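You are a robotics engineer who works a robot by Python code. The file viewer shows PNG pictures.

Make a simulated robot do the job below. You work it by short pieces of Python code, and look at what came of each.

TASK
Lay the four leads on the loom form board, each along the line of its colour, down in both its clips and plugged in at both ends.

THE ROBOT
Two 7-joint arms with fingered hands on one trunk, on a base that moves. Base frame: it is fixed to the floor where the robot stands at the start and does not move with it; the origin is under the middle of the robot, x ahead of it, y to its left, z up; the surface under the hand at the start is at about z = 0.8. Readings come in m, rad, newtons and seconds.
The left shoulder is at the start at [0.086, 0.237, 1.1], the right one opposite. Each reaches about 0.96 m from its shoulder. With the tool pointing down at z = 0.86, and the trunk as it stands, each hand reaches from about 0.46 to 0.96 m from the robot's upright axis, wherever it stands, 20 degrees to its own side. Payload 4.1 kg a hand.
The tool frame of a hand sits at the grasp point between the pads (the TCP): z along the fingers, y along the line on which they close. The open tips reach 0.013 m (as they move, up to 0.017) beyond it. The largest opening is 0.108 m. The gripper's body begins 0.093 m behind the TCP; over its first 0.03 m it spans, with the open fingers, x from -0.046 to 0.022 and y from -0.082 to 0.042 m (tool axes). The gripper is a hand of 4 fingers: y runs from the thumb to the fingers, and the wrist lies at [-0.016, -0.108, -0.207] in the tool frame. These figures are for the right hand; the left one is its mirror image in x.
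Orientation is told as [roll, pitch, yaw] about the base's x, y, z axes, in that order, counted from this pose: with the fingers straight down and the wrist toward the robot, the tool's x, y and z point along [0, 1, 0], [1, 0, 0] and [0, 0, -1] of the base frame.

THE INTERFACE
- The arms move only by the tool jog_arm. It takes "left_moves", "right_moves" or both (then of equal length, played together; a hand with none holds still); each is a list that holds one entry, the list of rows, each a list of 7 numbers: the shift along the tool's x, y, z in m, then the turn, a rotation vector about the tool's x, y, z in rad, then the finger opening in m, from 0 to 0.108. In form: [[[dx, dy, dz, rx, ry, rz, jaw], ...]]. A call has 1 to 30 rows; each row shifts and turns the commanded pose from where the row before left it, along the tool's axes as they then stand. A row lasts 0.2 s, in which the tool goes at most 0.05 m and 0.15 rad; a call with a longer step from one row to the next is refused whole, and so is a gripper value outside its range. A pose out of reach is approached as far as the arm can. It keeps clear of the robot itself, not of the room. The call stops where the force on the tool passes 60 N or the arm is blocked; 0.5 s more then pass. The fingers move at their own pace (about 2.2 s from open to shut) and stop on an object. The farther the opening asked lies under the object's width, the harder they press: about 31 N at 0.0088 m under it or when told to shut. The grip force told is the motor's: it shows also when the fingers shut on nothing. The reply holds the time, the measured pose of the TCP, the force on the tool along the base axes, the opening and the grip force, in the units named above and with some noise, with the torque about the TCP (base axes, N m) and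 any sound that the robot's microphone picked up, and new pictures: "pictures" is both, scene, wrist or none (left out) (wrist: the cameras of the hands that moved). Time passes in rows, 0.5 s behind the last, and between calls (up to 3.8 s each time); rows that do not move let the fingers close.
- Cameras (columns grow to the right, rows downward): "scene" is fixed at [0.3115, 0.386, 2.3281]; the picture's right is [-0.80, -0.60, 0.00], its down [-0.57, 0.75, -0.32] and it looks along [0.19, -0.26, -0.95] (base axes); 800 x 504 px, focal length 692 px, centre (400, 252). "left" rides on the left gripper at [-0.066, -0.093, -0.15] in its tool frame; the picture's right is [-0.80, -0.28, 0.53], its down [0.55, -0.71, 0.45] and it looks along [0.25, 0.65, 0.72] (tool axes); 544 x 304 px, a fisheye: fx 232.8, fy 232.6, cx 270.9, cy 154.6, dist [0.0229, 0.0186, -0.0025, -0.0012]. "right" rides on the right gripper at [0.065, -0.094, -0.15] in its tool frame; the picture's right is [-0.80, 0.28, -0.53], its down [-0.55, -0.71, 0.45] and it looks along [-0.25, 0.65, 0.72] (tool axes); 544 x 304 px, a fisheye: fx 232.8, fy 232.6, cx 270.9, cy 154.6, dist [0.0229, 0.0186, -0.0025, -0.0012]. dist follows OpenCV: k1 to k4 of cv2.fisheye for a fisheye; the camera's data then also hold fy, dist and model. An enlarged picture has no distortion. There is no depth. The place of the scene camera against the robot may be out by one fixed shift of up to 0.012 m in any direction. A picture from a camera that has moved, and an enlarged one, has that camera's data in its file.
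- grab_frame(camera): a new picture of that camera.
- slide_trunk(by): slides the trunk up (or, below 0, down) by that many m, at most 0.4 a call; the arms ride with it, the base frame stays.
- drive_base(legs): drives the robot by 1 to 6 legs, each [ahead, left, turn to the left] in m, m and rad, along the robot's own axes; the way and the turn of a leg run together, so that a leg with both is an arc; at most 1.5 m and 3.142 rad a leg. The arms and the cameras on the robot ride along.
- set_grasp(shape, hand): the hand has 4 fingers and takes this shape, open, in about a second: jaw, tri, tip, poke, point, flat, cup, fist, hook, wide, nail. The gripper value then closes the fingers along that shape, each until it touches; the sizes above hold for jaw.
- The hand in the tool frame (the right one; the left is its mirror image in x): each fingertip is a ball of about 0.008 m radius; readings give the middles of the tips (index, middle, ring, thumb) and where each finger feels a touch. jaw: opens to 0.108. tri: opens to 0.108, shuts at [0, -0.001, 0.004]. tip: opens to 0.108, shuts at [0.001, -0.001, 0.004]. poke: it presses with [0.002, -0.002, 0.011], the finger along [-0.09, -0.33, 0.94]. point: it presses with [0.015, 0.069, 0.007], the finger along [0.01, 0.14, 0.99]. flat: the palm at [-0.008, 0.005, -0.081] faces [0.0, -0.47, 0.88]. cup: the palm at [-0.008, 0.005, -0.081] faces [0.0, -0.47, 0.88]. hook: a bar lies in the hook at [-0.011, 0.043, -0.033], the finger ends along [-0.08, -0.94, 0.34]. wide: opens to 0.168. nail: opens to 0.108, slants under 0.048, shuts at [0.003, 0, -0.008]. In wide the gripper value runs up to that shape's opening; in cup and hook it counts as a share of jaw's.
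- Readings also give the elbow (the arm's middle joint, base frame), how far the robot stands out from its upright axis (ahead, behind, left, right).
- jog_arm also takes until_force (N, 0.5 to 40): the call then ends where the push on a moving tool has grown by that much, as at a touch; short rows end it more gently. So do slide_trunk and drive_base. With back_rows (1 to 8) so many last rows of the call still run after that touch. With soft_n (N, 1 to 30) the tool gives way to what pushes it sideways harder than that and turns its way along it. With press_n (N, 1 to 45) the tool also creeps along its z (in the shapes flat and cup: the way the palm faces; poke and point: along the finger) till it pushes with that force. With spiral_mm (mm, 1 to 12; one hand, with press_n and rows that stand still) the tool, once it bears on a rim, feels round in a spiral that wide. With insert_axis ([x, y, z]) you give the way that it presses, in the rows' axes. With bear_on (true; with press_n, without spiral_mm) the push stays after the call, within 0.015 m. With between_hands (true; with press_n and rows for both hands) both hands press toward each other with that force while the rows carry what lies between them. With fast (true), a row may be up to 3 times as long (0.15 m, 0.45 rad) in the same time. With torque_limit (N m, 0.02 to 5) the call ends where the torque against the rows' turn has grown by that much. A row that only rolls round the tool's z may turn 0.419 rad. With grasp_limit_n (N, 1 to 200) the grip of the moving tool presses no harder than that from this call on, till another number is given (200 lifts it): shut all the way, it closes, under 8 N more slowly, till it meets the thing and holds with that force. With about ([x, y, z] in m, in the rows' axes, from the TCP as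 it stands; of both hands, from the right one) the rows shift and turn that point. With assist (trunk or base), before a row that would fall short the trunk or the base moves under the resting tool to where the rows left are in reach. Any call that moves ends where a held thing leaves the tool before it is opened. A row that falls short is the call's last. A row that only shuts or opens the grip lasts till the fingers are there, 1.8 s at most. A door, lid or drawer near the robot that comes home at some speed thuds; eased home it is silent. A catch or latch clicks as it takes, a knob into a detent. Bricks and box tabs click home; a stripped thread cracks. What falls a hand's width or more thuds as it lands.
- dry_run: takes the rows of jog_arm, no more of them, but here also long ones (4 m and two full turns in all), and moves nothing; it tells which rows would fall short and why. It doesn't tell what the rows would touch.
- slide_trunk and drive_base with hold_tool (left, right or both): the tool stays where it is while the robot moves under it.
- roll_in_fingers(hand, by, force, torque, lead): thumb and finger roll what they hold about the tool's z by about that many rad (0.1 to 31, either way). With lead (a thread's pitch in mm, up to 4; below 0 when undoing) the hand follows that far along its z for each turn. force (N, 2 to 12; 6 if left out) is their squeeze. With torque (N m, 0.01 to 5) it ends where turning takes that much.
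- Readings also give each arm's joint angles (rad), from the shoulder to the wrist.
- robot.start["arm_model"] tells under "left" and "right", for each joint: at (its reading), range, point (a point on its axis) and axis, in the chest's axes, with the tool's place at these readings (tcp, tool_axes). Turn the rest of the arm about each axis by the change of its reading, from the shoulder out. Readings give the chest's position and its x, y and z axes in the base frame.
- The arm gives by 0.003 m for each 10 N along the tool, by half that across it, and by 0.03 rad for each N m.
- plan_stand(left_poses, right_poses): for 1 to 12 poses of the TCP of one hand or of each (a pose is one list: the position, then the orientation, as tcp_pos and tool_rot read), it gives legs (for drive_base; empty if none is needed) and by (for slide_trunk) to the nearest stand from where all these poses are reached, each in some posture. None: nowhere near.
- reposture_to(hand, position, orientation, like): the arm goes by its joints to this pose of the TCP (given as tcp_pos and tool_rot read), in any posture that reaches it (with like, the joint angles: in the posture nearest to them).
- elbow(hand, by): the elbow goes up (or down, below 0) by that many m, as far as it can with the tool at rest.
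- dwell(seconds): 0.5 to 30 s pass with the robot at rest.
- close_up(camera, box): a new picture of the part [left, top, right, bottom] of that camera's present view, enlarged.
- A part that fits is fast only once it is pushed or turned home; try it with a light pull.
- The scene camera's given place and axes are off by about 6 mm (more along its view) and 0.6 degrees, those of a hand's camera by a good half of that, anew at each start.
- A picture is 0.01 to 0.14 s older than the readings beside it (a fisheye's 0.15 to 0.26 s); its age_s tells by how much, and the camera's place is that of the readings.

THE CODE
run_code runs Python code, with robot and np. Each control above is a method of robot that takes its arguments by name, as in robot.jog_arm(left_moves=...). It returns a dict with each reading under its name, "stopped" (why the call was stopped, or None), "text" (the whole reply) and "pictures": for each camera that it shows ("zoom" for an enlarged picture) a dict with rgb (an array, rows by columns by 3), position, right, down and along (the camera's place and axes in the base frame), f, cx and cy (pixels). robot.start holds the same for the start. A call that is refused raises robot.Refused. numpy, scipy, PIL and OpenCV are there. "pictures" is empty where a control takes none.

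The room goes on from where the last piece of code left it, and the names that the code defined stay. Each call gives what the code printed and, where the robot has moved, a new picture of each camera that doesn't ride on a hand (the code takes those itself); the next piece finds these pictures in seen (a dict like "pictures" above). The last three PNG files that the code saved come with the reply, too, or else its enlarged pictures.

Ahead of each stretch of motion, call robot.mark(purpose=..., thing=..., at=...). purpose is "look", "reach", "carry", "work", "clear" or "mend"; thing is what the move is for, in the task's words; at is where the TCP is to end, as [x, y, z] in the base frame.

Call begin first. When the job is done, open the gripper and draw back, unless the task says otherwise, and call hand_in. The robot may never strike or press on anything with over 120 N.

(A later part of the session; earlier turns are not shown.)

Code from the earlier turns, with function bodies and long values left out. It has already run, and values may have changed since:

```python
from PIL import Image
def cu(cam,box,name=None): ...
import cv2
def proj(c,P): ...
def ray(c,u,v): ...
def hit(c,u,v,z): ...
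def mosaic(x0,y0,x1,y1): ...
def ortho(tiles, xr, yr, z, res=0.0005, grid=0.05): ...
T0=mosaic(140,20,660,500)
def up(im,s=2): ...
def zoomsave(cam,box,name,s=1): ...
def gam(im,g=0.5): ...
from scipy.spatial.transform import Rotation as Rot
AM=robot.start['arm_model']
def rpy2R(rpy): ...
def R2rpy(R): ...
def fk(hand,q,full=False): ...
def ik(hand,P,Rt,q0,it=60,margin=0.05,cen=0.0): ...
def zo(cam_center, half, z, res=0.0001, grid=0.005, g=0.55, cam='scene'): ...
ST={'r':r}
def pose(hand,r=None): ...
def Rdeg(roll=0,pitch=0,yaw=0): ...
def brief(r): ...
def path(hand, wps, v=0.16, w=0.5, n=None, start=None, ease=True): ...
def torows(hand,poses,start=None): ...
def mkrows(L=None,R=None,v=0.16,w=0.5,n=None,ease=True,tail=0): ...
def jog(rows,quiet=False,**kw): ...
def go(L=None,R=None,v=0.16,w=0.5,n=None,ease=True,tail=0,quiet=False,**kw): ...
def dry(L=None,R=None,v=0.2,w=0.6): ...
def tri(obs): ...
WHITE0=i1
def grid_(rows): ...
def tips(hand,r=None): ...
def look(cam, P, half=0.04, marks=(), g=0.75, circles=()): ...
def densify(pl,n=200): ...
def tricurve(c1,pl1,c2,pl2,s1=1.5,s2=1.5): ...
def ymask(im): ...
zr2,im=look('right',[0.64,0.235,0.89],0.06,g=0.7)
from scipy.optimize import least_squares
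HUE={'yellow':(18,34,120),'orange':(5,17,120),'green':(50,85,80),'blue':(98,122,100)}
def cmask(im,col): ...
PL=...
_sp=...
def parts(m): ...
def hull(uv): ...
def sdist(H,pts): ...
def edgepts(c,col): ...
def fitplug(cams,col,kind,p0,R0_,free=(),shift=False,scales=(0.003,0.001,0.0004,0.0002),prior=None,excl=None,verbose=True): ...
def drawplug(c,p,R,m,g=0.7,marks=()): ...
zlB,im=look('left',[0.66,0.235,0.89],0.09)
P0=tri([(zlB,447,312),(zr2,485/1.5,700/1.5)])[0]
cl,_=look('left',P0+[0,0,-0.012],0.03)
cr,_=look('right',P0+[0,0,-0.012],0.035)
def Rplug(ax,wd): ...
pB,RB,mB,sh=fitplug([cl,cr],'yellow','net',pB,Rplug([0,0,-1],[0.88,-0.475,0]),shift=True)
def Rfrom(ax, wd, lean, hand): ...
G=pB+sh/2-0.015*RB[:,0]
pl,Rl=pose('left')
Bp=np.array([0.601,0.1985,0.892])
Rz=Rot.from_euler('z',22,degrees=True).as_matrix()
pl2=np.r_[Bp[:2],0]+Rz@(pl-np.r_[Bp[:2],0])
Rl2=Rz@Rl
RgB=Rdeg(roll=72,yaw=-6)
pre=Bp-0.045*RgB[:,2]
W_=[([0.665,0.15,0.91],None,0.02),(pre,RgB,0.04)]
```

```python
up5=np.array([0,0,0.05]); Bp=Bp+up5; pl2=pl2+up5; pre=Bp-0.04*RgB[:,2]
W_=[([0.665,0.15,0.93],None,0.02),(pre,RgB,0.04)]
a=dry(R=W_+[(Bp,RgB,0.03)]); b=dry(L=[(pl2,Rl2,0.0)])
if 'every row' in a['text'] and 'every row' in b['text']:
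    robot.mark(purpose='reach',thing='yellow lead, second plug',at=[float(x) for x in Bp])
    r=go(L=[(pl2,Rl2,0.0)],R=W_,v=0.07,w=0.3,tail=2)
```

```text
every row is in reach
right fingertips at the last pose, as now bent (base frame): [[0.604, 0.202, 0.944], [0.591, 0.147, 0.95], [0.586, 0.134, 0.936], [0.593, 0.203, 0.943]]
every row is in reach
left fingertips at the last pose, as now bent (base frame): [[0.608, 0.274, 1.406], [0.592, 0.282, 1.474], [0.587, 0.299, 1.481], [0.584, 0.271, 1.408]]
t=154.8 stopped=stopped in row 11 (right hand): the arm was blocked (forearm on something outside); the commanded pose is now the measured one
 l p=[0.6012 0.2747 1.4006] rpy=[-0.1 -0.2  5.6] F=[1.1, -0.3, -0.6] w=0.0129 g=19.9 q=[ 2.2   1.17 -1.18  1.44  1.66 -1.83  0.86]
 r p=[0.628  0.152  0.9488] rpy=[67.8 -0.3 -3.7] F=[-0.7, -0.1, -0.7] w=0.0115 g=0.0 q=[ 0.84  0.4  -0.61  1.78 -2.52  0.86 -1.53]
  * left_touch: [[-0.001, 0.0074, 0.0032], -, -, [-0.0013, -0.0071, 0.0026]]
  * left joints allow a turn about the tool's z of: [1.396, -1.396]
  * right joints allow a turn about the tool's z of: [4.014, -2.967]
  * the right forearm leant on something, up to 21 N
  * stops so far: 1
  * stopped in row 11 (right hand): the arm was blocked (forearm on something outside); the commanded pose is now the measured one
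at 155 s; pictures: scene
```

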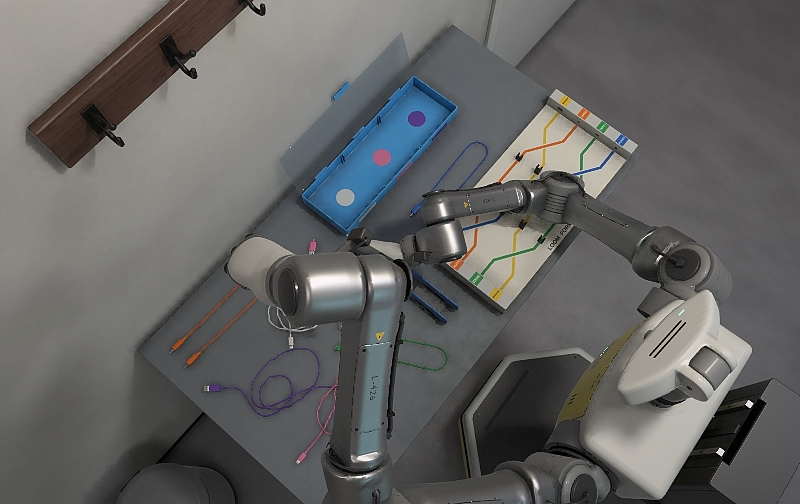

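```python
tp=tips('right'); print(tp[[0,3]])
cl,iml=look('left',Bp+[0,-0.015,0],0.045,circles=tp[[0,3]]); cr,imr=look('right',Bp+[0,-0.015,0],0.05,circles=tp[[0,3]])
pB,RB,mB,sh=fitplug([cl,cr],'yellow','net',Bp+[0,0,-0.015],Rplug([0,0,-1],[1,-0.1,0]),shift=True,free=('W','H','L'),scales=(0.006,0.003,0.001,0.0004,0.0002))
grid_([[drawplug(cl,pB,RB,mB),drawplug(cr,pB+sh,RB,mB)],[iml,imr]]).save('a.png')
```

```text
[[0.6443399  0.15509112 0.9470904 ]
 [0.61110049 0.15556811 0.94738045]]
plug front [0.6016 0.2009 0.921 ] axis [-0.012  0.003 -1.   ] width dir [ 0.982 -0.189 -0.012] {'W': np.float64(0.0143), 'H': np.float64(0.0126), 'L': np.float64(0.0249)} shift [ 0.0025 -0.0002 -0.0015] [(109, 0.07), (150, 0.06)]
at 155 s; pictures: a.png
```

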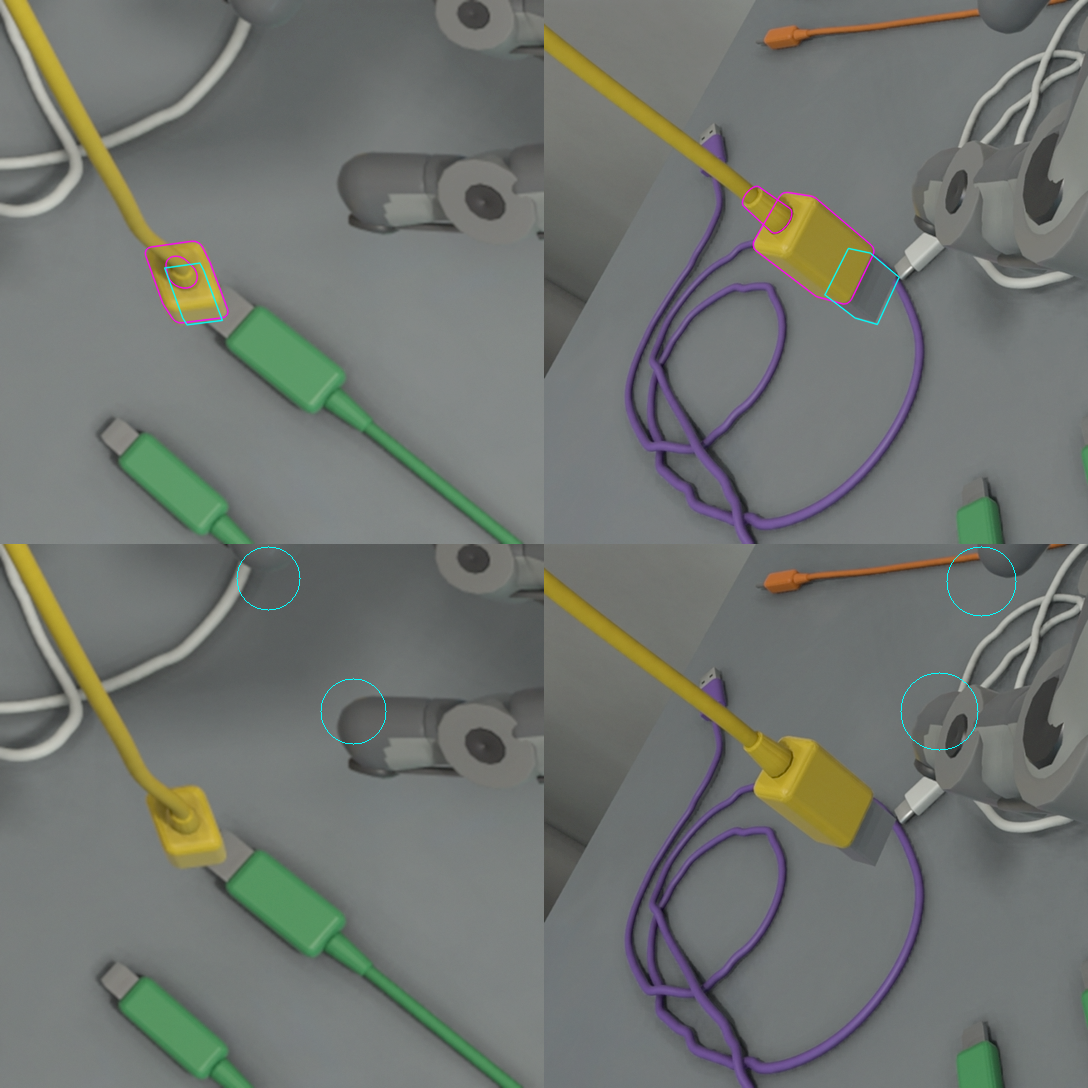

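```python
print(ST['r']['text'])
q=ST['r']['right_joint angles']; P,Rt,pts,axs=fk('right',q,True); print((pts+ST['r']['chest position']).round(3))
T1=mosaic(400,70,660,330)
a=ortho(T0,(0.3,0.68),(-0.65,0.1),0.812,0.0007); b=ortho(T1,(0.3,0.68),(-0.65,0.1),0.812,0.0007)
Image.fromarray(np.vstack([a,b])).save('a.png')
```

```text
clock: 154.8
left_tcp_pos: [0.6012, 0.2747, 1.4006]
left_tool_rot: [-0.002, -0.004, 0.097]
left_wrist_force: [1.1, -0.3, -0.6]
left_torque: [0.0, 0.03, -0.02]
left_gripper_width: 0.0129
left_grasp_force: 19.9
left_shape: tip
left_fingertips: [[-0.0016, 0.012, 0.004], [0.0092, -0.0019, -0.0642], [0.0276, -0.004, -0.0713], [0.0002, -0.012, 0.0017]]
left_touch: [[-0.001, 0.0074, 0.0032], -, -, [-0.0013, -0.0071, 0.0026]]
left_joint angles: [2.203, 1.168, -1.183, 1.44, 1.658, -1.831, 0.864]
left_elbow: [0.2984, 0.4378, 1.369]
right_tcp_pos: [0.628, 0.152, 0.9488]
right_tool_rot: [1.184, -0.005, -0.064]
right_wrist_force: [-0.7, -0.1, -0.7]
right_torque: [0.01, -0.03, -0.03]
right_gripper_width: 0.0115
right_grasp_force: 0.0
right_shape: tip
right_fingertips: [[-0.0001, 0.0161, 0.0045], [-0.0089, -0.0041, -0.0509], [-0.0268, -0.0086, -0.06], [-0.0003, -0.0171, 0.0028]]
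right_joint angles: [0.843, 0.398, -0.609, 1.785, -2.515, 0.859, -1.532]
right_elbow: [0.3892, -0.3288, 0.8827]
left joints allow a turn about the tool's z of: [1.396, -1.396]
right joints allow a turn about the tool's z of: [4.014, -2.967]
the right forearm leant on something, up to 21 N
trunk travel left (down, up): [-0.602, 0.338]
robot x, y, heading: [-0.0011, 0.0026, -0.0]
stands out: [0.672, 0.289, 0.516, 0.399]
chest position: [0.0045, 0.0014, 1.095]
chest axes: [[1.0, -0.0001, -0.0038], [0.0001, 1.0, -0.0016], [0.0038, 0.0016, 1.0]]
stops so far: 1
stopped in row 11 (right hand): the arm was blocked (forearm on something outside); the commanded pose is now the measured one
[[ 7.000e-02 -1.640e-01  1.096e+00]
 [ 8.600e-02 -2.360e-01  1.103e+00]
 [ 1.720e-01 -2.690e-01  1.034e+00]
 [ 3.900e-01 -3.240e-01  8.850e-01]
 [ 4.610e-01 -2.480e-01  9.220e-01]
 [ 5.040e-01 -3.900e-02  1.017e+00]
 [ 5.400e-01 -1.000e-03  1.001e+00]]
at 155 s; pictures: a.png
```

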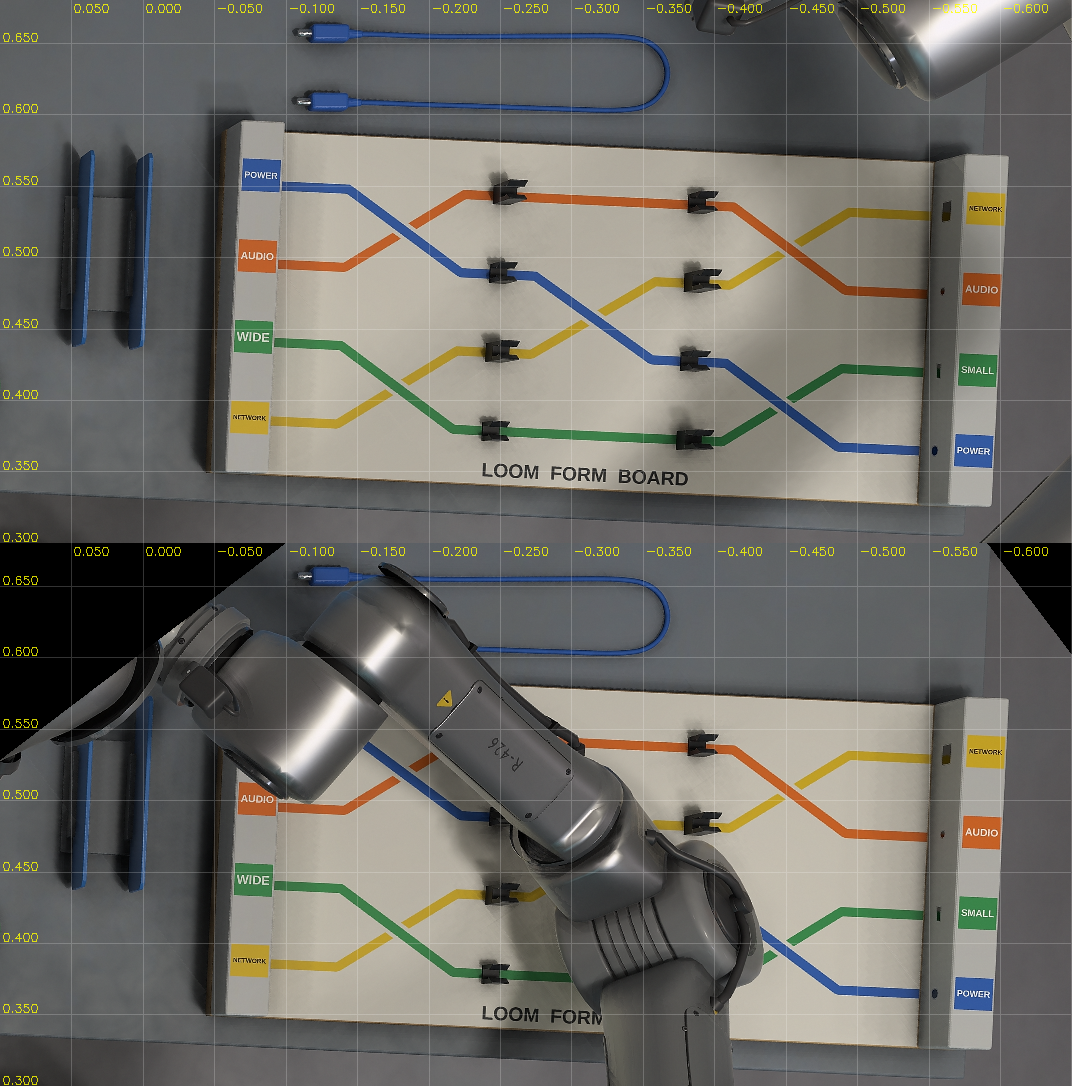

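```python
robot.mark(purpose='mend',thing='right elbow clear of the form board',at=[0.628,0.152,0.949])
r=robot.slide_trunk(by=0.18,hold_tool='both'); ST['r']=r; brief(r); print(r['left_elbow'],r['right_elbow'],r['chest position'])
def sim(hand,poses,r=None,base=None):
    r=r or ST['r']; q=np.array(r[hand+'_joint angles']); C=np.array(r['chest position']); A=np.array(r['chest axes']).T
    if base is not None: C,A=base
    lo,hi=np.array(AM[hand]['range']).T; out=[]
    for P,R,*_ in poses:
        q,e=ik(hand,A.T@(P-C),A.T@R,q); pts=fk(hand,q,True)[2]@A.T+C
        out.append((q.copy(),e,pts[3],min((q-lo).min(),(hi-q).min())))
    return out
def chk(hand,wps):
    o=sim(hand,path(hand,wps,0.1,0.4)); print(hand,'min elbow z %.3f'%min(x[2][2] for x in o),'max err %.4f'%max(x[1] for x in o),'min margin %.2f'%min(x[3] for x in o),'q',o[-1][0].round(2))
def fresh():
    r=robot.dwell(seconds=0.5); ST['r']=r; return r
RgB=Rdeg(roll=72,yaw=-11); G=np.array([0.603,0.2008,0.9355])
chk('right',[(G-0.03*RgB[:,2],RgB,0.035),(G,RgB,0.03)]); dry(R=[(G-0.03*RgB[:,2],RgB,0.035),(G,RgB,0.03)])
```

```text
t=158.6 stopped=None
 l p=[0.6014 0.273  1.3999] rpy=[ 0.  -0.2  5.6] F=[-0.2, -0.4, 0.3] w=0.0130 g=20.2 q=[ 1.93  1.39 -1.23  1.99  1.59 -1.55  1.14]
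 r p=[0.6283 0.1519 0.9471] rpy=[67.8 -0.4 -3.7] F=[0.3, 0.3, 0.8] w=0.0365 g=0.0 q=[ 0.65  0.36 -0.78  1.54 -2.6   0.45 -1.64]
  * left_touch: [[-0.0011, 0.0081, 0.0029], -, -, [-0.0008, -0.0072, 0.0029]]
  * the right forearm leant on something, up to 7 N
  * stops so far: 1
[0.2788, 0.5177, 1.4777] [0.3289, -0.3272, 0.9971] [0.0056, 0.0016, 1.2751]
right min elbow z 0.925 max err 0.0002 min margin 0.05 q [ 0.37  0.02 -0.52  1.54 -2.81  0.5  -1.88]
every row is in reach
right fingertips at the last pose, as now bent (base frame): [[0.631, 0.199, 0.936], [0.59, 0.151, 0.945], [0.583, 0.138, 0.93], [0.576, 0.208, 0.935]]
at 159 s; pictures: scene
```

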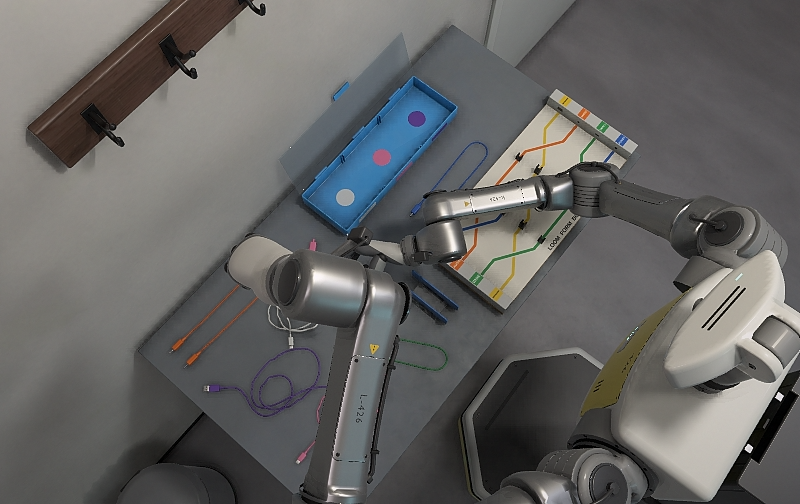

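```python
def stand(x,y,th=0,z=1.275):
    A=Rot.from_euler('z',th).as_matrix(); return (np.array([x,y,z])+A@[0.005,0,0],A)
def best(hand,P,R,base,seeds):
    C,A=base; lo,hi=np.array(AM[hand]['range']).T; o=[]
    for s in seeds:
        q,e=ik(hand,A.T@(np.array(P)-C),A.T@R,s,it=90,cen=0.3); pts=fk(hand,q,True)[2]@A.T+C
        o.append('e%.3f m%.2f el%.2f %s'%(e,min((q-lo).min(),(hi-q).min()),pts[3][2],q.round(1)))
    return o
qF=np.array([1.0,0.9,-0.7,1.7,-2.0,1.3,-2.3]); qN=np.array([1.0,0.9,-0.7,1.7,1.1,-1.3,0.8])
B_=stand(-0.18,-0.30)
for P,rp in [((0.517,-0.535,0.83),(0,0,-2)),((0.517,-0.535,0.83),(-22,0,-2)),((0.352,-0.53,0.83),(-22,0,-2)),((0.352,-0.53,0.83),(0,0,-2)),((0.60,-0.48,0.85),(-22,0,25)),((0.30,-0.48,0.85),(-22,0,-25)),((0.645,-0.135,0.81),(0,0,0)),((0.352,-0.53,0.83),(0,0,178)),((0.352,-0.53,0.83),(0,0,90))]:
    print(P,rp,*best('right',P,Rdeg(*rp),B_,[qF,qN]),sep='\n    ')
print('left')
for P,rp in [((0.373,-0.10,0.83),(0,0,-2)),((0.538,-0.105,0.83),(0,0,-2)),((0.47,-0.39,0.83),(0,0,-2)),((0.36,-0.39,0.83),(0,0,-2)),((0.60,0.19,0.81),(0,0,-65))]:
    print(P,rp,*best('left',P,Rdeg(*rp),B_,[qN]),sep='\n    ')
print(best('right',G,RgB,stand(0,0),[np.array(ST['r']['right_joint angles']),qN]))
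```

```text
(0.517, -0.535, 0.83)
    (0, 0, -2)
    e0.000 m0.51 el1.19 [ 1.1  0.9 -1.4  1.4 -2.4  0.8 -2. ]
    e0.000 m0.89 el1.06 [ 0.7  0.7 -1.   1.6  0.4 -1.1  1.1]
(0.517, -0.535, 0.83)
    (-22, 0, -2)
    e0.000 m0.45 el1.24 [ 1.3  0.7 -1.7  1.4 -2.4  1.1 -1.9]
    e0.000 m0.63 el1.08 [ 0.8  0.7 -1.2  1.6  0.3 -1.4  1.1]
(0.352, -0.53, 0.83)
    (-22, 0, -2)
    e0.000 m0.26 el1.23 [ 1.2  0.8 -1.7  1.9 -2.6  1.4 -1.6]
    e0.000 m0.34 el1.05 [ 0.6  0.8 -1.3  2.1  0.1 -1.7  1.3]
(0.352, -0.53, 0.83)
    (0, 0, -2)
    e0.000 m0.21 el1.15 [ 0.8  1.1 -1.1  2.  -2.7  1.1 -1.8]
    e0.000 m0.39 el1.04 [ 0.4  0.9 -1.   2.1  0.2 -1.3  1.3]
(0.6, -0.48, 0.85)
    (-22, 0, 25)
    e0.000 m0.58 el1.25 [ 1.4  0.6 -1.8  1.1 -2.2  0.6 -2.4]
    e0.000 m0.97 el1.09 [ 0.9  0.6 -1.1  1.3  0.4 -1.   0.6]
(0.3, -0.48, 0.85)
    (-22, 0, -25)
    e0.000 m0.40 el1.27 [ 1.5  0.6 -1.9  1.9 -2.2  1.6 -1. ]
    e0.000 m0.05 el1.14 [ 1.   0.7 -1.7  2.2  0.6 -2.   2.1]
(0.645, -0.135, 0.81)
    (0, 0, 0)
    e0.217 m0.05 el1.14 [ 1.2 -0.2  0.1  0.4 -2.8  0.9 -2.4]
    e0.082 m0.13 el1.13 [ 1.3 -0.3 -2.2  0.2  1.6 -0.7  1.2]
(0.352, -0.53, 0.83)
    (0, 0, 178)
    e0.000 m0.39 el1.17 [ 1.1  0.7 -1.5  1.1 -1.3  1.6  0.6]
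    e0.000 m0.32 el1.16 [ 1.   0.8 -1.3  1.5  1.8 -1.7 -2.2]
(0.352, -0.53, 0.83)
    (0, 0, 90)
    e0.467 m0.05 el1.06 [ 0.6  0.8 -0.6  1.3 -1.6  1.3 -3. ]
    e0.000 m0.65 el1.11 [ 0.6  1.  -0.9  1.9  1.6 -1.  -0.9]
left
(0.373, -0.1, 0.83)
    (0, 0, -2)
    e0.000 m0.45 el1.04 [ 0.4  0.8 -1.   2.1  0.2 -1.3  1.2]
(0.538, -0.105, 0.83)
    (0, 0, -2)
    e0.000 m0.94 el1.06 [ 0.7  0.7 -1.   1.5  0.4 -1.1  1. ]
(0.47, -0.39, 0.83)
    (0, 0, -2)
    e0.000 m0.59 el1.05 [ 0.9  0.2 -1.3  1.4  0.3 -1.3  1.4]
(0.36, -0.39, 0.83)
    (0, 0, -2)
    e0.000 m0.44 el1.01 [ 0.8  0.2 -1.3  1.7  0.2 -1.6  1.5]
(0.6, 0.19, 0.81)
    (0, 0, -65)
    e0.075 m0.16 el1.17 [ 1.1  0.6 -0.5  0.2  1.6 -1.3 -1.6]
['e0.000 m0.15 el0.92 [ 0.3 -0.1 -0.4  1.5 -2.7  0.5 -2.1]', 'e0.000 m0.35 el0.92 [ 0.3 -0.1 -0.8  1.6 -0.2 -0.5  1.8]']
at 159 s; pictures: none, as the robot has not moved
```

```python
RgB=Rdeg(roll=68,yaw=-4)
tp=tips('right')
cl,iml=look('left',G+[0,-0.015,0],0.045); cr,imr=look('right',G+[0,-0.015,0],0.05)
PL['net'].update(L=0.025,W=0.0145,H=0.0127)
pB,RB,mB,sh=fitplug([cl,cr],'yellow','net',[0.602,0.2,0.92],Rplug([0,0,-1],[1,-0.19,0]),shift=True)
G=pB+sh/2-0.015*RB[:,0]-0.0035*RgB[:,2]; print(G)
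W_=[(G-0.025*RgB[:,2],RgB,0.034),(G,RgB,0.028)]
chk('right',W_)
o=sim('right',path('right',W_,0.1,0.4))
if min(x[2][2] for x in o)>0.955:
    robot.mark(purpose='reach',thing='yellow lead, second plug',at=[float(x) for x in G])
    r=go(R=W_,v=0.05,tail=2); print(r['right_elbow'])
    tp=tips('right'); print(tp[[0,3]])
    cl,iml=look('left',G,0.035,circles=tp[[0,3]]); cr,imr=look('right',G,0.035,circles=tp[[0,3]])
    grid_([[iml,imr]]).save('a.png')
```

```text
plug front [0.6006 0.2012 0.9184] axis [-0.013  0.008 -1.   ] width dir [ 0.981 -0.195 -0.014] {} shift [0.0045 0.0014 0.0014] [(112, 0.08), (157, 0.05)]
[0.60283314 0.19856722 0.93535114]
right min elbow z 0.975 max err 0.0001 min margin 0.12 q [ 0.59  0.23 -0.75  1.52 -2.74  0.49 -1.63]
t=161.2 stopped=None
 l p=[0.6014 0.2729 1.4002] rpy=[-0.1 -0.2  5.6] F=[0.1, -0.2, -0.1] w=0.0130 g=20.4 q=[ 1.93  1.39 -1.23  1.99  1.59 -1.55  1.14]
 r p=[0.6034 0.1979 0.938 ] rpy=[67.8  0.1 -4. ] F=[-0.2, 0.0, -0.1] w=0.0274 g=0.1 q=[ 0.59  0.23 -0.75  1.54 -2.74  0.51 -1.62]
  * left_touch: [[-0.001, 0.0081, 0.0031], -, -, [-0.0012, -0.0073, 0.0034]]
  * right joints allow a turn about the tool's z of: [3.84, -2.618]
  * stops so far: 1
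[0.3118, -0.2818, 0.9732]
[[0.62583034 0.20051013 0.93648104]
 [0.58081574 0.20186766 0.93598781]]
at 161 s; pictures: scene, a.png
```

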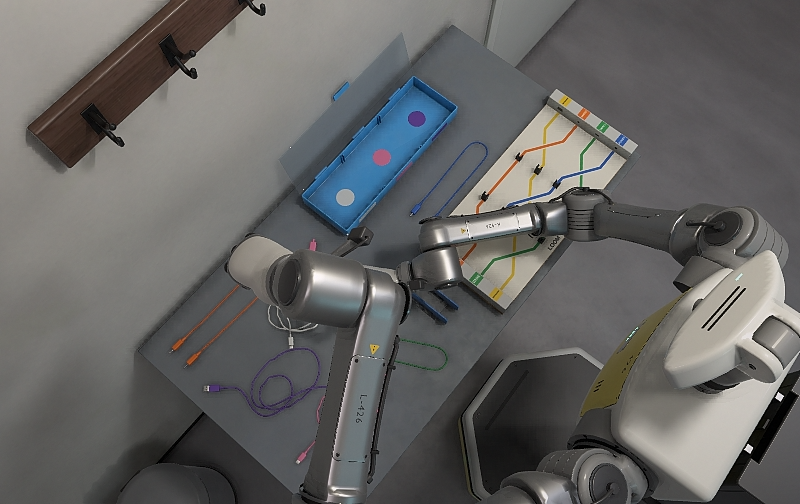

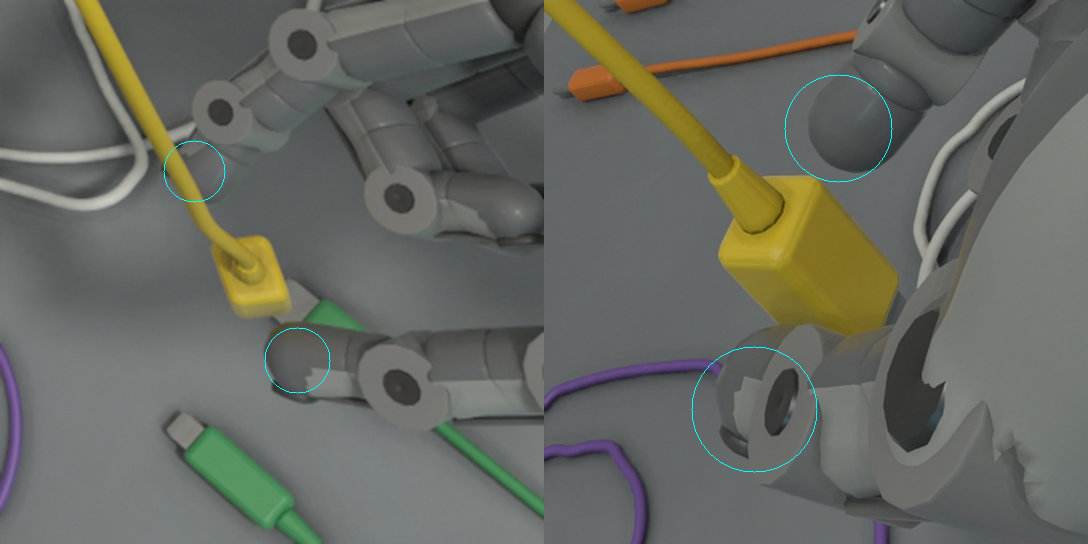

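```python
r=jog({'right':[[0,-0.001,0,0,0,0,0.028],[0,0,0,0,0,0,0.0]]+[[0,0,0,0,0,0,0.0]]*3},grasp_limit_n=22)
print(r['right_fingertips'])
cl,iml=look('left',G,0.035); cr,imr=look('right',G,0.035)
pB,RB,mB,sh=fitplug([cl,cr],'yellow','net',pB+[0,0,0.002],Rplug([0,0,-1],[1,-0.07,0]),shift=True)
grid_([[drawplug(cl,pB,RB,mB),drawplug(cr,pB+sh,RB,mB)]]).save('a.png')
p,R=pose('right'); print('in tool',R.T@(pB-p),(R.T@RB).round(3))
```

```text
t=163.5 stopped=None
 l p=[0.6014 0.2729 1.4002] rpy=[-0.1 -0.2  5.6] F=[-0.6, 0.0, 0.5] w=0.0129 g=20.0 q=[ 1.93  1.39 -1.23  1.99  1.59 -1.55  1.14]
 r p=[0.6029 0.1976 0.9378] rpy=[67.8  0.1 -4. ] F=[-0.4, -0.2, -0.5] w=0.0123 g=22.1 q=[ 0.59  0.23 -0.75  1.54 -2.74  0.51 -1.62]
  * left_touch: [[-0.0006, 0.008, 0.003], -, -, [-0.001, -0.0082, 0.0029]]
  * right_touch: [[0.0012, 0.0072, 0.0036], -, -, [-0.0005, -0.0079, 0.0024]]
  * right joints allow a turn about the tool's z of: [3.84, -2.618]
  * stops so far: 1
[[0.0007, 0.0107, 0.0039], [-0.0093, -0.0039, -0.063], [-0.0266, -0.0058, -0.0702], [0.0002, -0.0136, 0.0019]]
plug front [0.6037 0.2027 0.9173] axis [ 0.028  0.044 -0.999] width dir [ 0.998 -0.061  0.026] {} shift [0.0051 0.003  0.0002] [(95, 0.08), (143, 0.08)]
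in tool [-0.01705286  0.0004837   0.0125204 ] [[-0.908  0.028 -0.419]
 [ 0.027  1.     0.009]
 [ 0.419 -0.003 -0.908]]
at 163 s; pictures: scene, a.png
```

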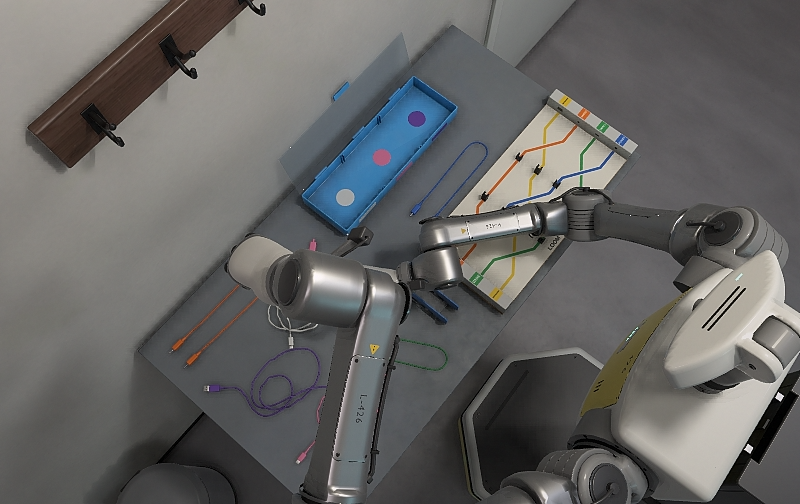

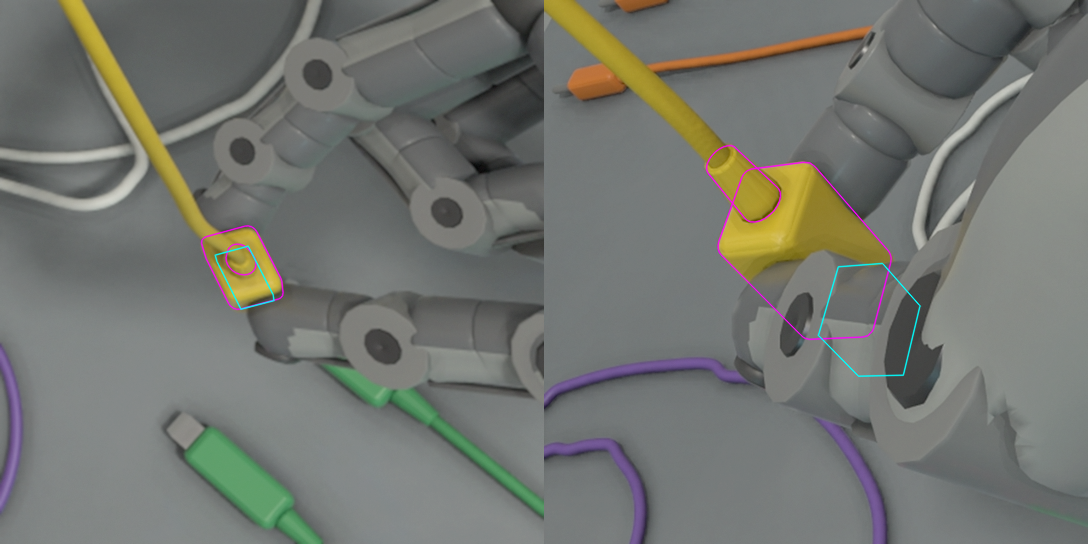

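```python
Lw=[([0.603,0.272,1.26],Rdeg(yaw=3),0.0),([0.60,0.25,1.08],Rdeg(yaw=0),0.0)]
Rw=[([0.61,0.11,1.00],Rdeg(roll=40,yaw=-2),0.0),([0.60,-0.11,1.08],Rdeg(roll=-20),0.0)]
chk('left',Lw); chk('right',Rw)
rows=mkrows(Lw,Rw,v=0.14,w=0.45); n=len(rows['left']); print(n)
pa=path('left',Lw,n=n); pb=path('right',Rw,n=n)
print([round(float(np.linalg.norm(a[0]-b[0])),2) for a,b in zip(pa,pb)])
print(robot.dry_run(left_moves=[rows['left']],right_moves=[rows['right']])['text'])
```

```text
left min elbow z 1.343 max err 0.0001 min margin 0.21 q [ 1.36  1.34 -1.49  2.3   0.85 -1.15  1.49]
right min elbow z 0.979 max err 0.0001 min margin 0.11 q [ 1.29  0.72 -0.98  1.88 -2.38  1.89 -2.1 ]
19
[0.46, 0.44, 0.41, 0.39, 0.36, 0.35, 0.33, 0.32, 0.31, 0.3, 0.3, 0.3, 0.3, 0.31, 0.32, 0.33, 0.34, 0.36, 0.36]
every row is in reach
left fingertips at the last pose, as now bent (base frame): [[0.611, 0.25, 1.077], [0.597, 0.26, 1.145], [0.595, 0.278, 1.152], [0.587, 0.251, 1.079]]
right fingertips at the last pose, as now bent (base frame): [[0.61, -0.111, 1.074], [0.595, -0.098, 1.14], [0.593, -0.112, 1.153], [0.585, -0.111, 1.077]]
at 163 s; pictures: scene
```

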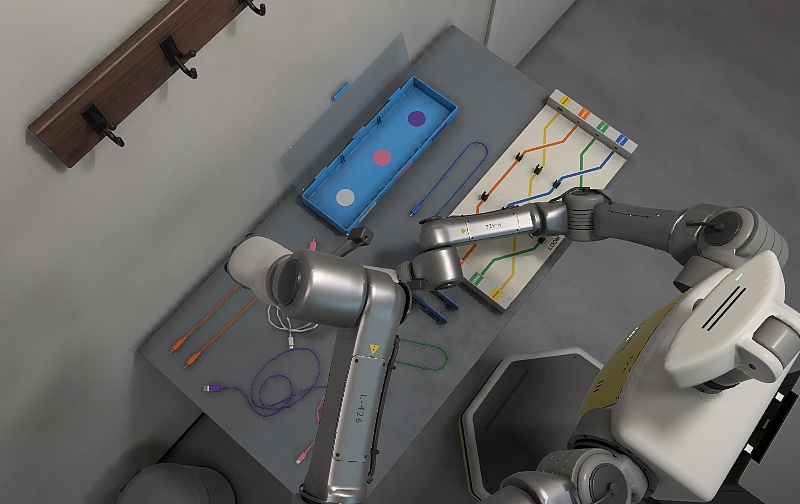

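```python
robot.mark(purpose='carry',thing='yellow lead',at=[0.44,-0.05,1.08])
r=jog(rows)
if not r['stopped']:
    r=robot.drive_base(legs=[[-0.16,-0.30,0.0]]); ST['r']=r; brief(r); print(r['robot x, y, heading'],r['chest position'],r['left_elbow'],r['right_elbow'])
cL=robot.grab_frame(camera='left')['pictures']['left']; cR=robot.grab_frame(camera='right')['pictures']['right']
up(np.vstack([cL['rgb'],cR['rgb']]),2).save('a.png')
i2=zo((0.76,0.25),(0.14,0.16),0.803,0.0004,0.02,g=0.8)
Image.fromarray(np.hstack([WHITE0,i2])).save('b.png')
```

```text
t=167.8 stopped=None
 l p=[0.5989 0.2504 1.0799] rpy=[ 0.  -0.2  0.3] F=[-0.4, -0.5, 0.5] w=0.0129 g=20.0 q=[ 1.35  1.35 -1.47  2.32  0.84 -1.16  1.49]
 r p=[ 0.5997 -0.1107  1.0779] rpy=[-20.   -0.1  -0.1] F=[-0.3, 0.0, -0.3] w=0.0123 g=22.3 q=[ 1.44  0.77 -1.18  1.88 -2.25  1.78 -1.96]
  * left_touch: [[-0.0007, 0.0078, 0.0034], -, -, [-0.0013, -0.0076, 0.0023]]
  * right_touch: [[0.0004, 0.0072, 0.0041], -, -, [0.0003, -0.0074, 0.0018]]
  * left joints allow a turn about the tool's z of: [4.189, -1.571]
  * right joints allow a turn about the tool's z of: [5.411, -0.873]
  * stops so far: 1
t=170.6 stopped=None
 l p=[ 0.4369 -0.0538  1.0812] rpy=[0.2 0.2 0.3] F=[0.7, -0.7, 0.4] w=0.0129 g=20.1 q=[ 1.35  1.35 -1.47  2.32  0.85 -1.16  1.49]
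 r p=[ 0.4376 -0.4141  1.0781] rpy=[-19.9  -0.1  -0.1] F=[0.3, 0.3, -0.6] w=0.0123 g=21.7 q=[ 1.44  0.77 -1.18  1.88 -2.25  1.78 -1.96]
  * left_touch: [[-0.0014, 0.0085, 0.0022], -, -, [-0.0014, -0.0064, 0.0025]]
  * right_touch: [[0.0013, 0.0076, 0.0036], -, -, [0.0, -0.0082, 0.0013]]
  * stops so far: 1
[-0.1614, -0.3028, 0.003] [-0.1574, -0.3041, 1.2751] [0.1427, 0.2436, 1.3404] [0.2818, -0.6902, 1.3016]
at 171 s; pictures: scene, a.png, b.png
```

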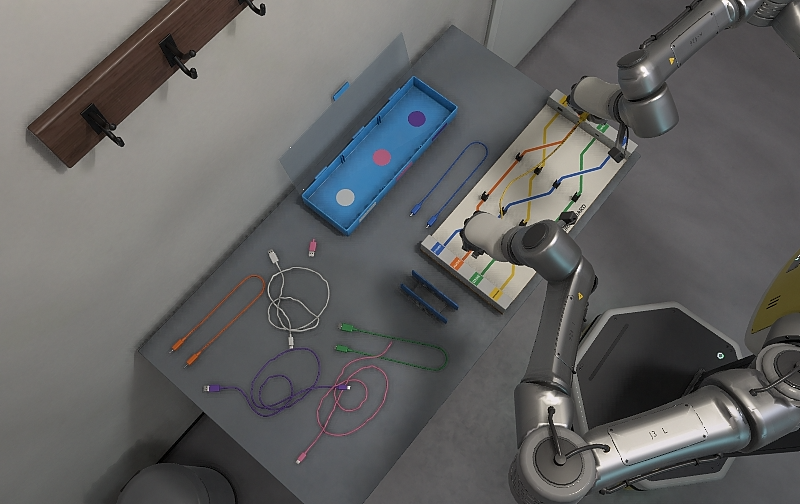

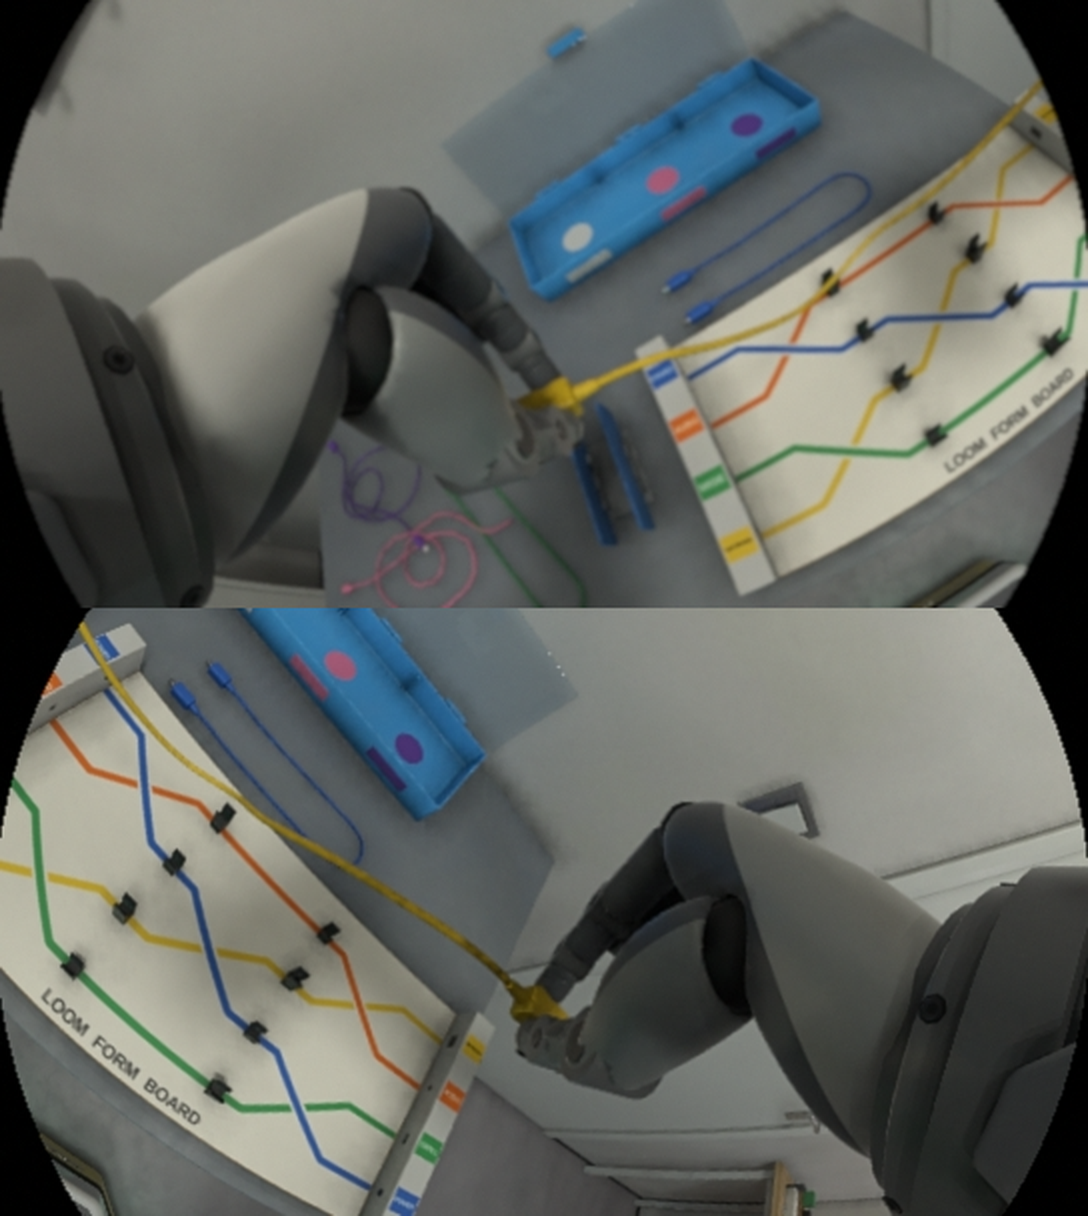

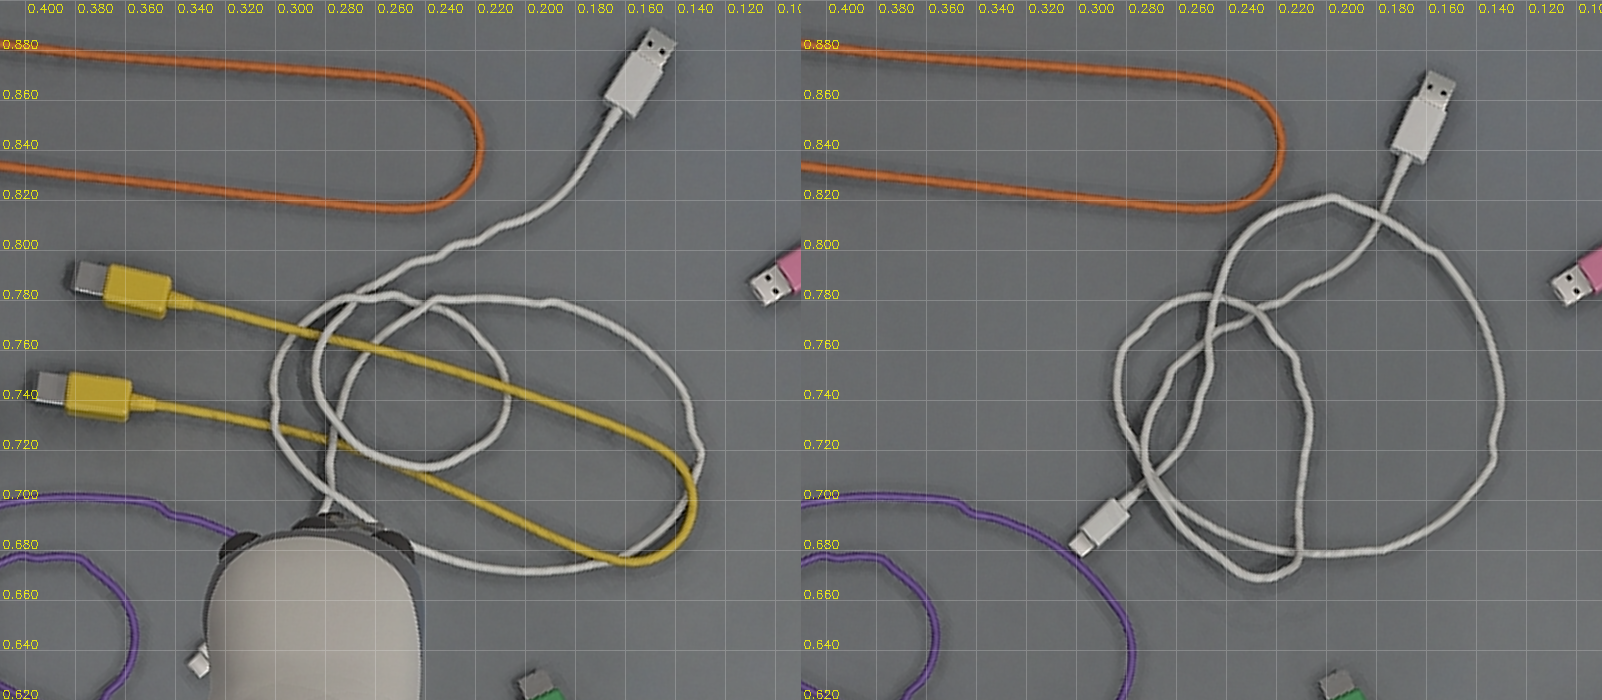

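```python
ROUTE={'blue':[3,2,1,0],'orange':[2,3,3,2],'green':[1,0,0,1],'yellow':[0,1,2,3]}  # row at left rail, clip 1, clip 2, right rail
GEO=dict(x=0.444,y=-0.315,z=0.812,yaw=np.radians(-2.5),pitch=0.055,a=0.172,b=0.092,c=0.041,face=0.229)
def BT(g=None):
    g=g or GEO; return np.array([g['x'],g['y'],g['z']]),Rot.from_euler('z',g['yaw']).as_matrix()
def b2w(P,g=None): o,R=BT(g); return o+np.asarray(P,float)@R.T
def w2b(P,g=None): o,R=BT(g); return (np.asarray(P,float)-o)@R
def verts(col,g=None):
    g=g or GEO; X=[(k-1.5)*g['pitch'] for k in ROUTE[col]]
    return np.array([[X[0],g['face']],[X[0],g['a']],[X[1],g['b']],[X[1],g['c']],[X[2],-g['c']],[X[2],-g['b']],[X[3],-g['a']],[X[3],-g['face']]])
CAL={'left':np.zeros(6),'right':np.zeros(6),'scene':np.array([-0.013,0,0,0,0,0.])}
def corr(c,cal=None):
    # camera with the calibration applied (hand cameras: in their own axes)
    n=c['cam']; k=CAL[n] if cal is None else cal; A=np.array([c['right0'],c['down0'],c['along0']]).T; d=dict(c)
    if n=='scene': d['position']=c['position0']+k[:3]; A=Rot.from_rotvec(k[3:]).as_matrix()@A
    else: d['position']=c['position0']+A@k[:3]; A=A@Rot.from_rotvec(k[3:]).as_matrix()
    d['right'],d['down'],d['along']=A.T; return d
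def tag(c,cam):
    c=dict(c); c['cam']=cam
    A=np.array([c['right'],c['down'],c['along']],float).T; U,_,V=np.linalg.svd(A); A=U@V
    c['position0']=np.array(c['position'],float); c['right0'],c['down0'],c['along0']=A.T; return corr(c)
def shot(cam,box): return tag(robot.close_up(camera=cam,box=[int(b) for b in box])['pictures']['zoom'],cam)
def frame(cam): return tag(robot.start['pictures']['scene'] if cam=='scene' else robot.grab_frame(camera=cam)['pictures'][cam],cam)
def board_tiles(cam,size=None):
    f=frame(cam); H,W=f['rgb'].shape[:2]; size=size or (100 if cam!='scene' else 84)
    P=b2w(np.array([[x,y,0] for x in np.arange(-0.09,0.091,0.015) for y in np.arange(-0.225,0.226,0.015)])); uv=proj(f,P)
    ok=(uv[:,0]>3)&(uv[:,0]<W-3)&(uv[:,1]>3)&(uv[:,1]<H-3)&(((P-f['position'])@f['along'])>0.02)
    if cam!='scene': ok&=np.hypot(uv[:,0]-271,uv[:,1]-155)<262
    uv=uv[ok]; tiles=[]
    if not len(uv): return tiles
    sx=size if cam!='scene' else 133
    for x0 in np.arange(uv[:,0].min()-2,uv[:,0].max(),sx-6):
        for y0 in np.arange(uv[:,1].min()-2,uv[:,1].max(),size-6):
            m=(uv[:,0]>=x0)&(uv[:,0]<x0+sx)&(uv[:,1]>=y0)&(uv[:,1]<y0+size)
            if m.sum()>=6: tiles.append(shot(cam,[max(0,x0),max(0,y0),min(W,x0+sx),min(H,y0+size)]))
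    return tiles
def measure(t,rng=0.009):
    t=corr(t); hsv=cv2.cvtColor(cv2.GaussianBlur(t['rgb'],(0,0),0.7),cv2.COLOR_RGB2HSV).astype(np.float32); rgb=t['rgb'].astype(np.float32); h,w=hsv.shape[:2]; obs=[]
    s=np.arange(-rng,rng,0.0001)
    for col in ROUTE:
        V=verts(col); a_,b_,s_=HUE[col]
        for i in range(7):
            d=V[i+1]-V[i]; L=np.linalg.norm(d); d/=L; n=np.array([-d[1],d[0]])
            for u in np.arange(0.007,L-0.006,0.004):
                Q=V[i]+u*d
                if abs(abs(Q[1])-0.067)<0.014: continue
                uv=proj(t,b2w(np.c_[Q+s[:,None]*n,np.zeros(len(s))])).astype(np.float32)-0.5
                if uv.min()<1 or uv[:,0].max()>w-2 or uv[:,1].max()>h-2: continue
                pr=cv2.remap(hsv,uv[None,:,0],uv[None,:,1],cv2.INTER_NEAREST)[0]
                m=(pr[:,0]>=a_)&(pr[:,0]<=b_)&(pr[:,1]>s_); k=np.where(m)[0]
                if len(k)<50 or len(k)>80 or k[-1]-k[0]+1>len(k)+2 or k[0]<14 or k[-1]>len(s)-15: continue
                if pr[k[0]-12,1]>70 or pr[k[-1]+12,1]>70: continue
                c=cv2.remap(rgb,uv[None,:,0],uv[None,:,1],cv2.INTER_LINEAR)[0]
                ins=c[k[10:-10]].mean(0); e=[]
                for sl,bg in((slice(k[0]-12,k[0]+12),c[k[0]-13]),(slice(k[-1]-11,k[-1]+13),c[k[-1]+13])):
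                    v=ins-bg; e.append(((c[sl]-bg)@v/(v@v)).sum())
                lo=k[0]+12-e[0]; hi=k[-1]-11+e[1]
                if not 58<hi-lo<72: continue
                cen=s[0]+((lo+hi)/2-0.5)*0.0001
                obs.append((col,i,proj(t,b2w(np.r_[Q+cen*n,0])),(hi-lo)*1e-4))
    return obs
def pack(t,obs):
    uv=np.array([o[2] for o in obs]); D=np.c_[(uv[:,0]-t['cx'])/t['f'],(uv[:,1]-t['cy'])/t['f'],np.ones(len(uv))]
    return dict(t={k:v for k,v in t.items() if k!='rgb'},D=D,col=np.array([list(ROUTE).index(o[0]) for o in obs]),seg=np.array([o[1] for o in obs]))
def lineres(pk,g,cal):
    c=corr(pk['t'],cal); d=pk['D']@np.array([c['right'],c['down'],c['along']]); o=c['position']
    P=w2b(o+d*((g['z']-o[2])/d[:,2])[:,None],g)[:,:2]; V=np.array([verts(k,g) for k in ROUTE])
    A=V[pk['col'],pk['seg']]; B=V[pk['col'],pk['seg']+1]; t=B-A; t/=np.linalg.norm(t,axis=1)[:,None]
    return (P[:,0]-A[:,0])*t[:,1]-(P[:,1]-A[:,1])*t[:,0]
def solve(PK,gk=('x','y','z','yaw','pitch','a','b','c'),cams=('left','right','scene'),fs=0.0003):
    global GEO
    def un(x):
        g=dict(GEO); 
        for i,k in enumerate(gk): g[k]=GEO[k]+x[i]*1e-3
        cal={k:v.copy() for k,v in CAL.items()}
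        for j,n in enumerate(cams): cal[n]=CAL[n]+x[len(gk)+6*j:len(gk)+6*j+6]*1e-3
        return g,cal
    def res(x):
        g,cal=un(x); r=[lineres(p,g,cal[p['t']['cam']])/0.0006 for p in PK]
        r=[np.sign(a)*np.sqrt(np.log1p((a*0.0006/fs)**2))*fs/0.0006 for a in r]
        for n in cams: r.append(cal[n]/np.array([.012]*3+[.012]*3 if n=='scene' else ([.0012]*3 if n=='left' else [.003]*3)+[.005]*3))
        if 'z' in gk: r.append([(g['z']-0.812)/0.002])
        return np.concatenate(r)
    x=least_squares(res,np.zeros(len(gk)+6*len(cams)),method='lm').x; g,cal=un(x); GEO=g; CAL.update(cal)
    for n in('left','right','scene'):
        rr=[lineres(p,GEO,CAL[n]) for p in PK if p['t']['cam']==n]
        if rr: rr=np.concatenate(rr); print(n,len(rr),'median %.2f mm'%(np.median(np.abs(rr))*1e3),(CAL[n]*1e3).round(1))
    print({k:round(float(v),4) for k,v in GEO.items()})
TS=[tag(t,'scene') for t in T0]
TL1=board_tiles('left'); TR1=board_tiles('right'); print(len(TL1),len(TR1))
for it,(rng,fs) in enumerate([(0.012,0.003),(0.009,0.0005),(0.008,0.0003)]):
    PK=[]
    for t in TS+TL1+TR1:
        o=measure(t,rng)
        if len(o)>2: PK.append(pack(t,o))
    solve(PK,fs=fs)
```

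```text
4 8
left 188 median 0.05 mm [ 0.2 -0.9  0.4  0.3 -5.3 -1.1]
right 243 median 0.06 mm [-3.   1.  -4.9  0.2 -1.1  4.6]
scene 349 median 0.05 mm [-6.7  4.1  1.8 -1.3  5.3  6.1]
{'x': 0.4471, 'y': -0.3131, 'z': 0.8118, 'yaw': -0.0399, 'pitch': 0.0549, 'a': 0.1757, 'b': 0.0945, 'c': 0.0422, 'face': 0.229}
left 192 median 0.06 mm [ 0.2 -1.   0.4  1.  -5.8 -1.5]
right 423 median 0.05 mm [-3.4  1.2 -5.1  1.3  0.8  5.3]
scene 345 median 0.05 mm [-6.9  3.2  3.  -0.6  5.   6.4]
{'x': 0.4477, 'y': -0.3131, 'z': 0.8118, 'yaw': -0.0397, 'pitch': 0.0549, 'a': 0.1757, 'b': 0.0945, 'c': 0.0422, 'face': 0.229}
left 197 median 0.06 mm [ 0.2 -0.9  0.4  1.1 -5.8 -1.5]
right 428 median 0.05 mm [-3.3  1.2 -5.1  1.3  0.8  5.2]
scene 345 median 0.05 mm [-6.9  3.2  3.1 -0.7  5.   6.4]
{'x': 0.4477, 'y': -0.3132, 'z': 0.8118, 'yaw': -0.0396, 'pitch': 0.0549, 'a': 0.1758, 'b': 0.0945, 'c': 0.0422, 'face': 0.229}
at 171 s; pictures: 344_zoom.png, 345_zoom.png, 346_zoom.png
```

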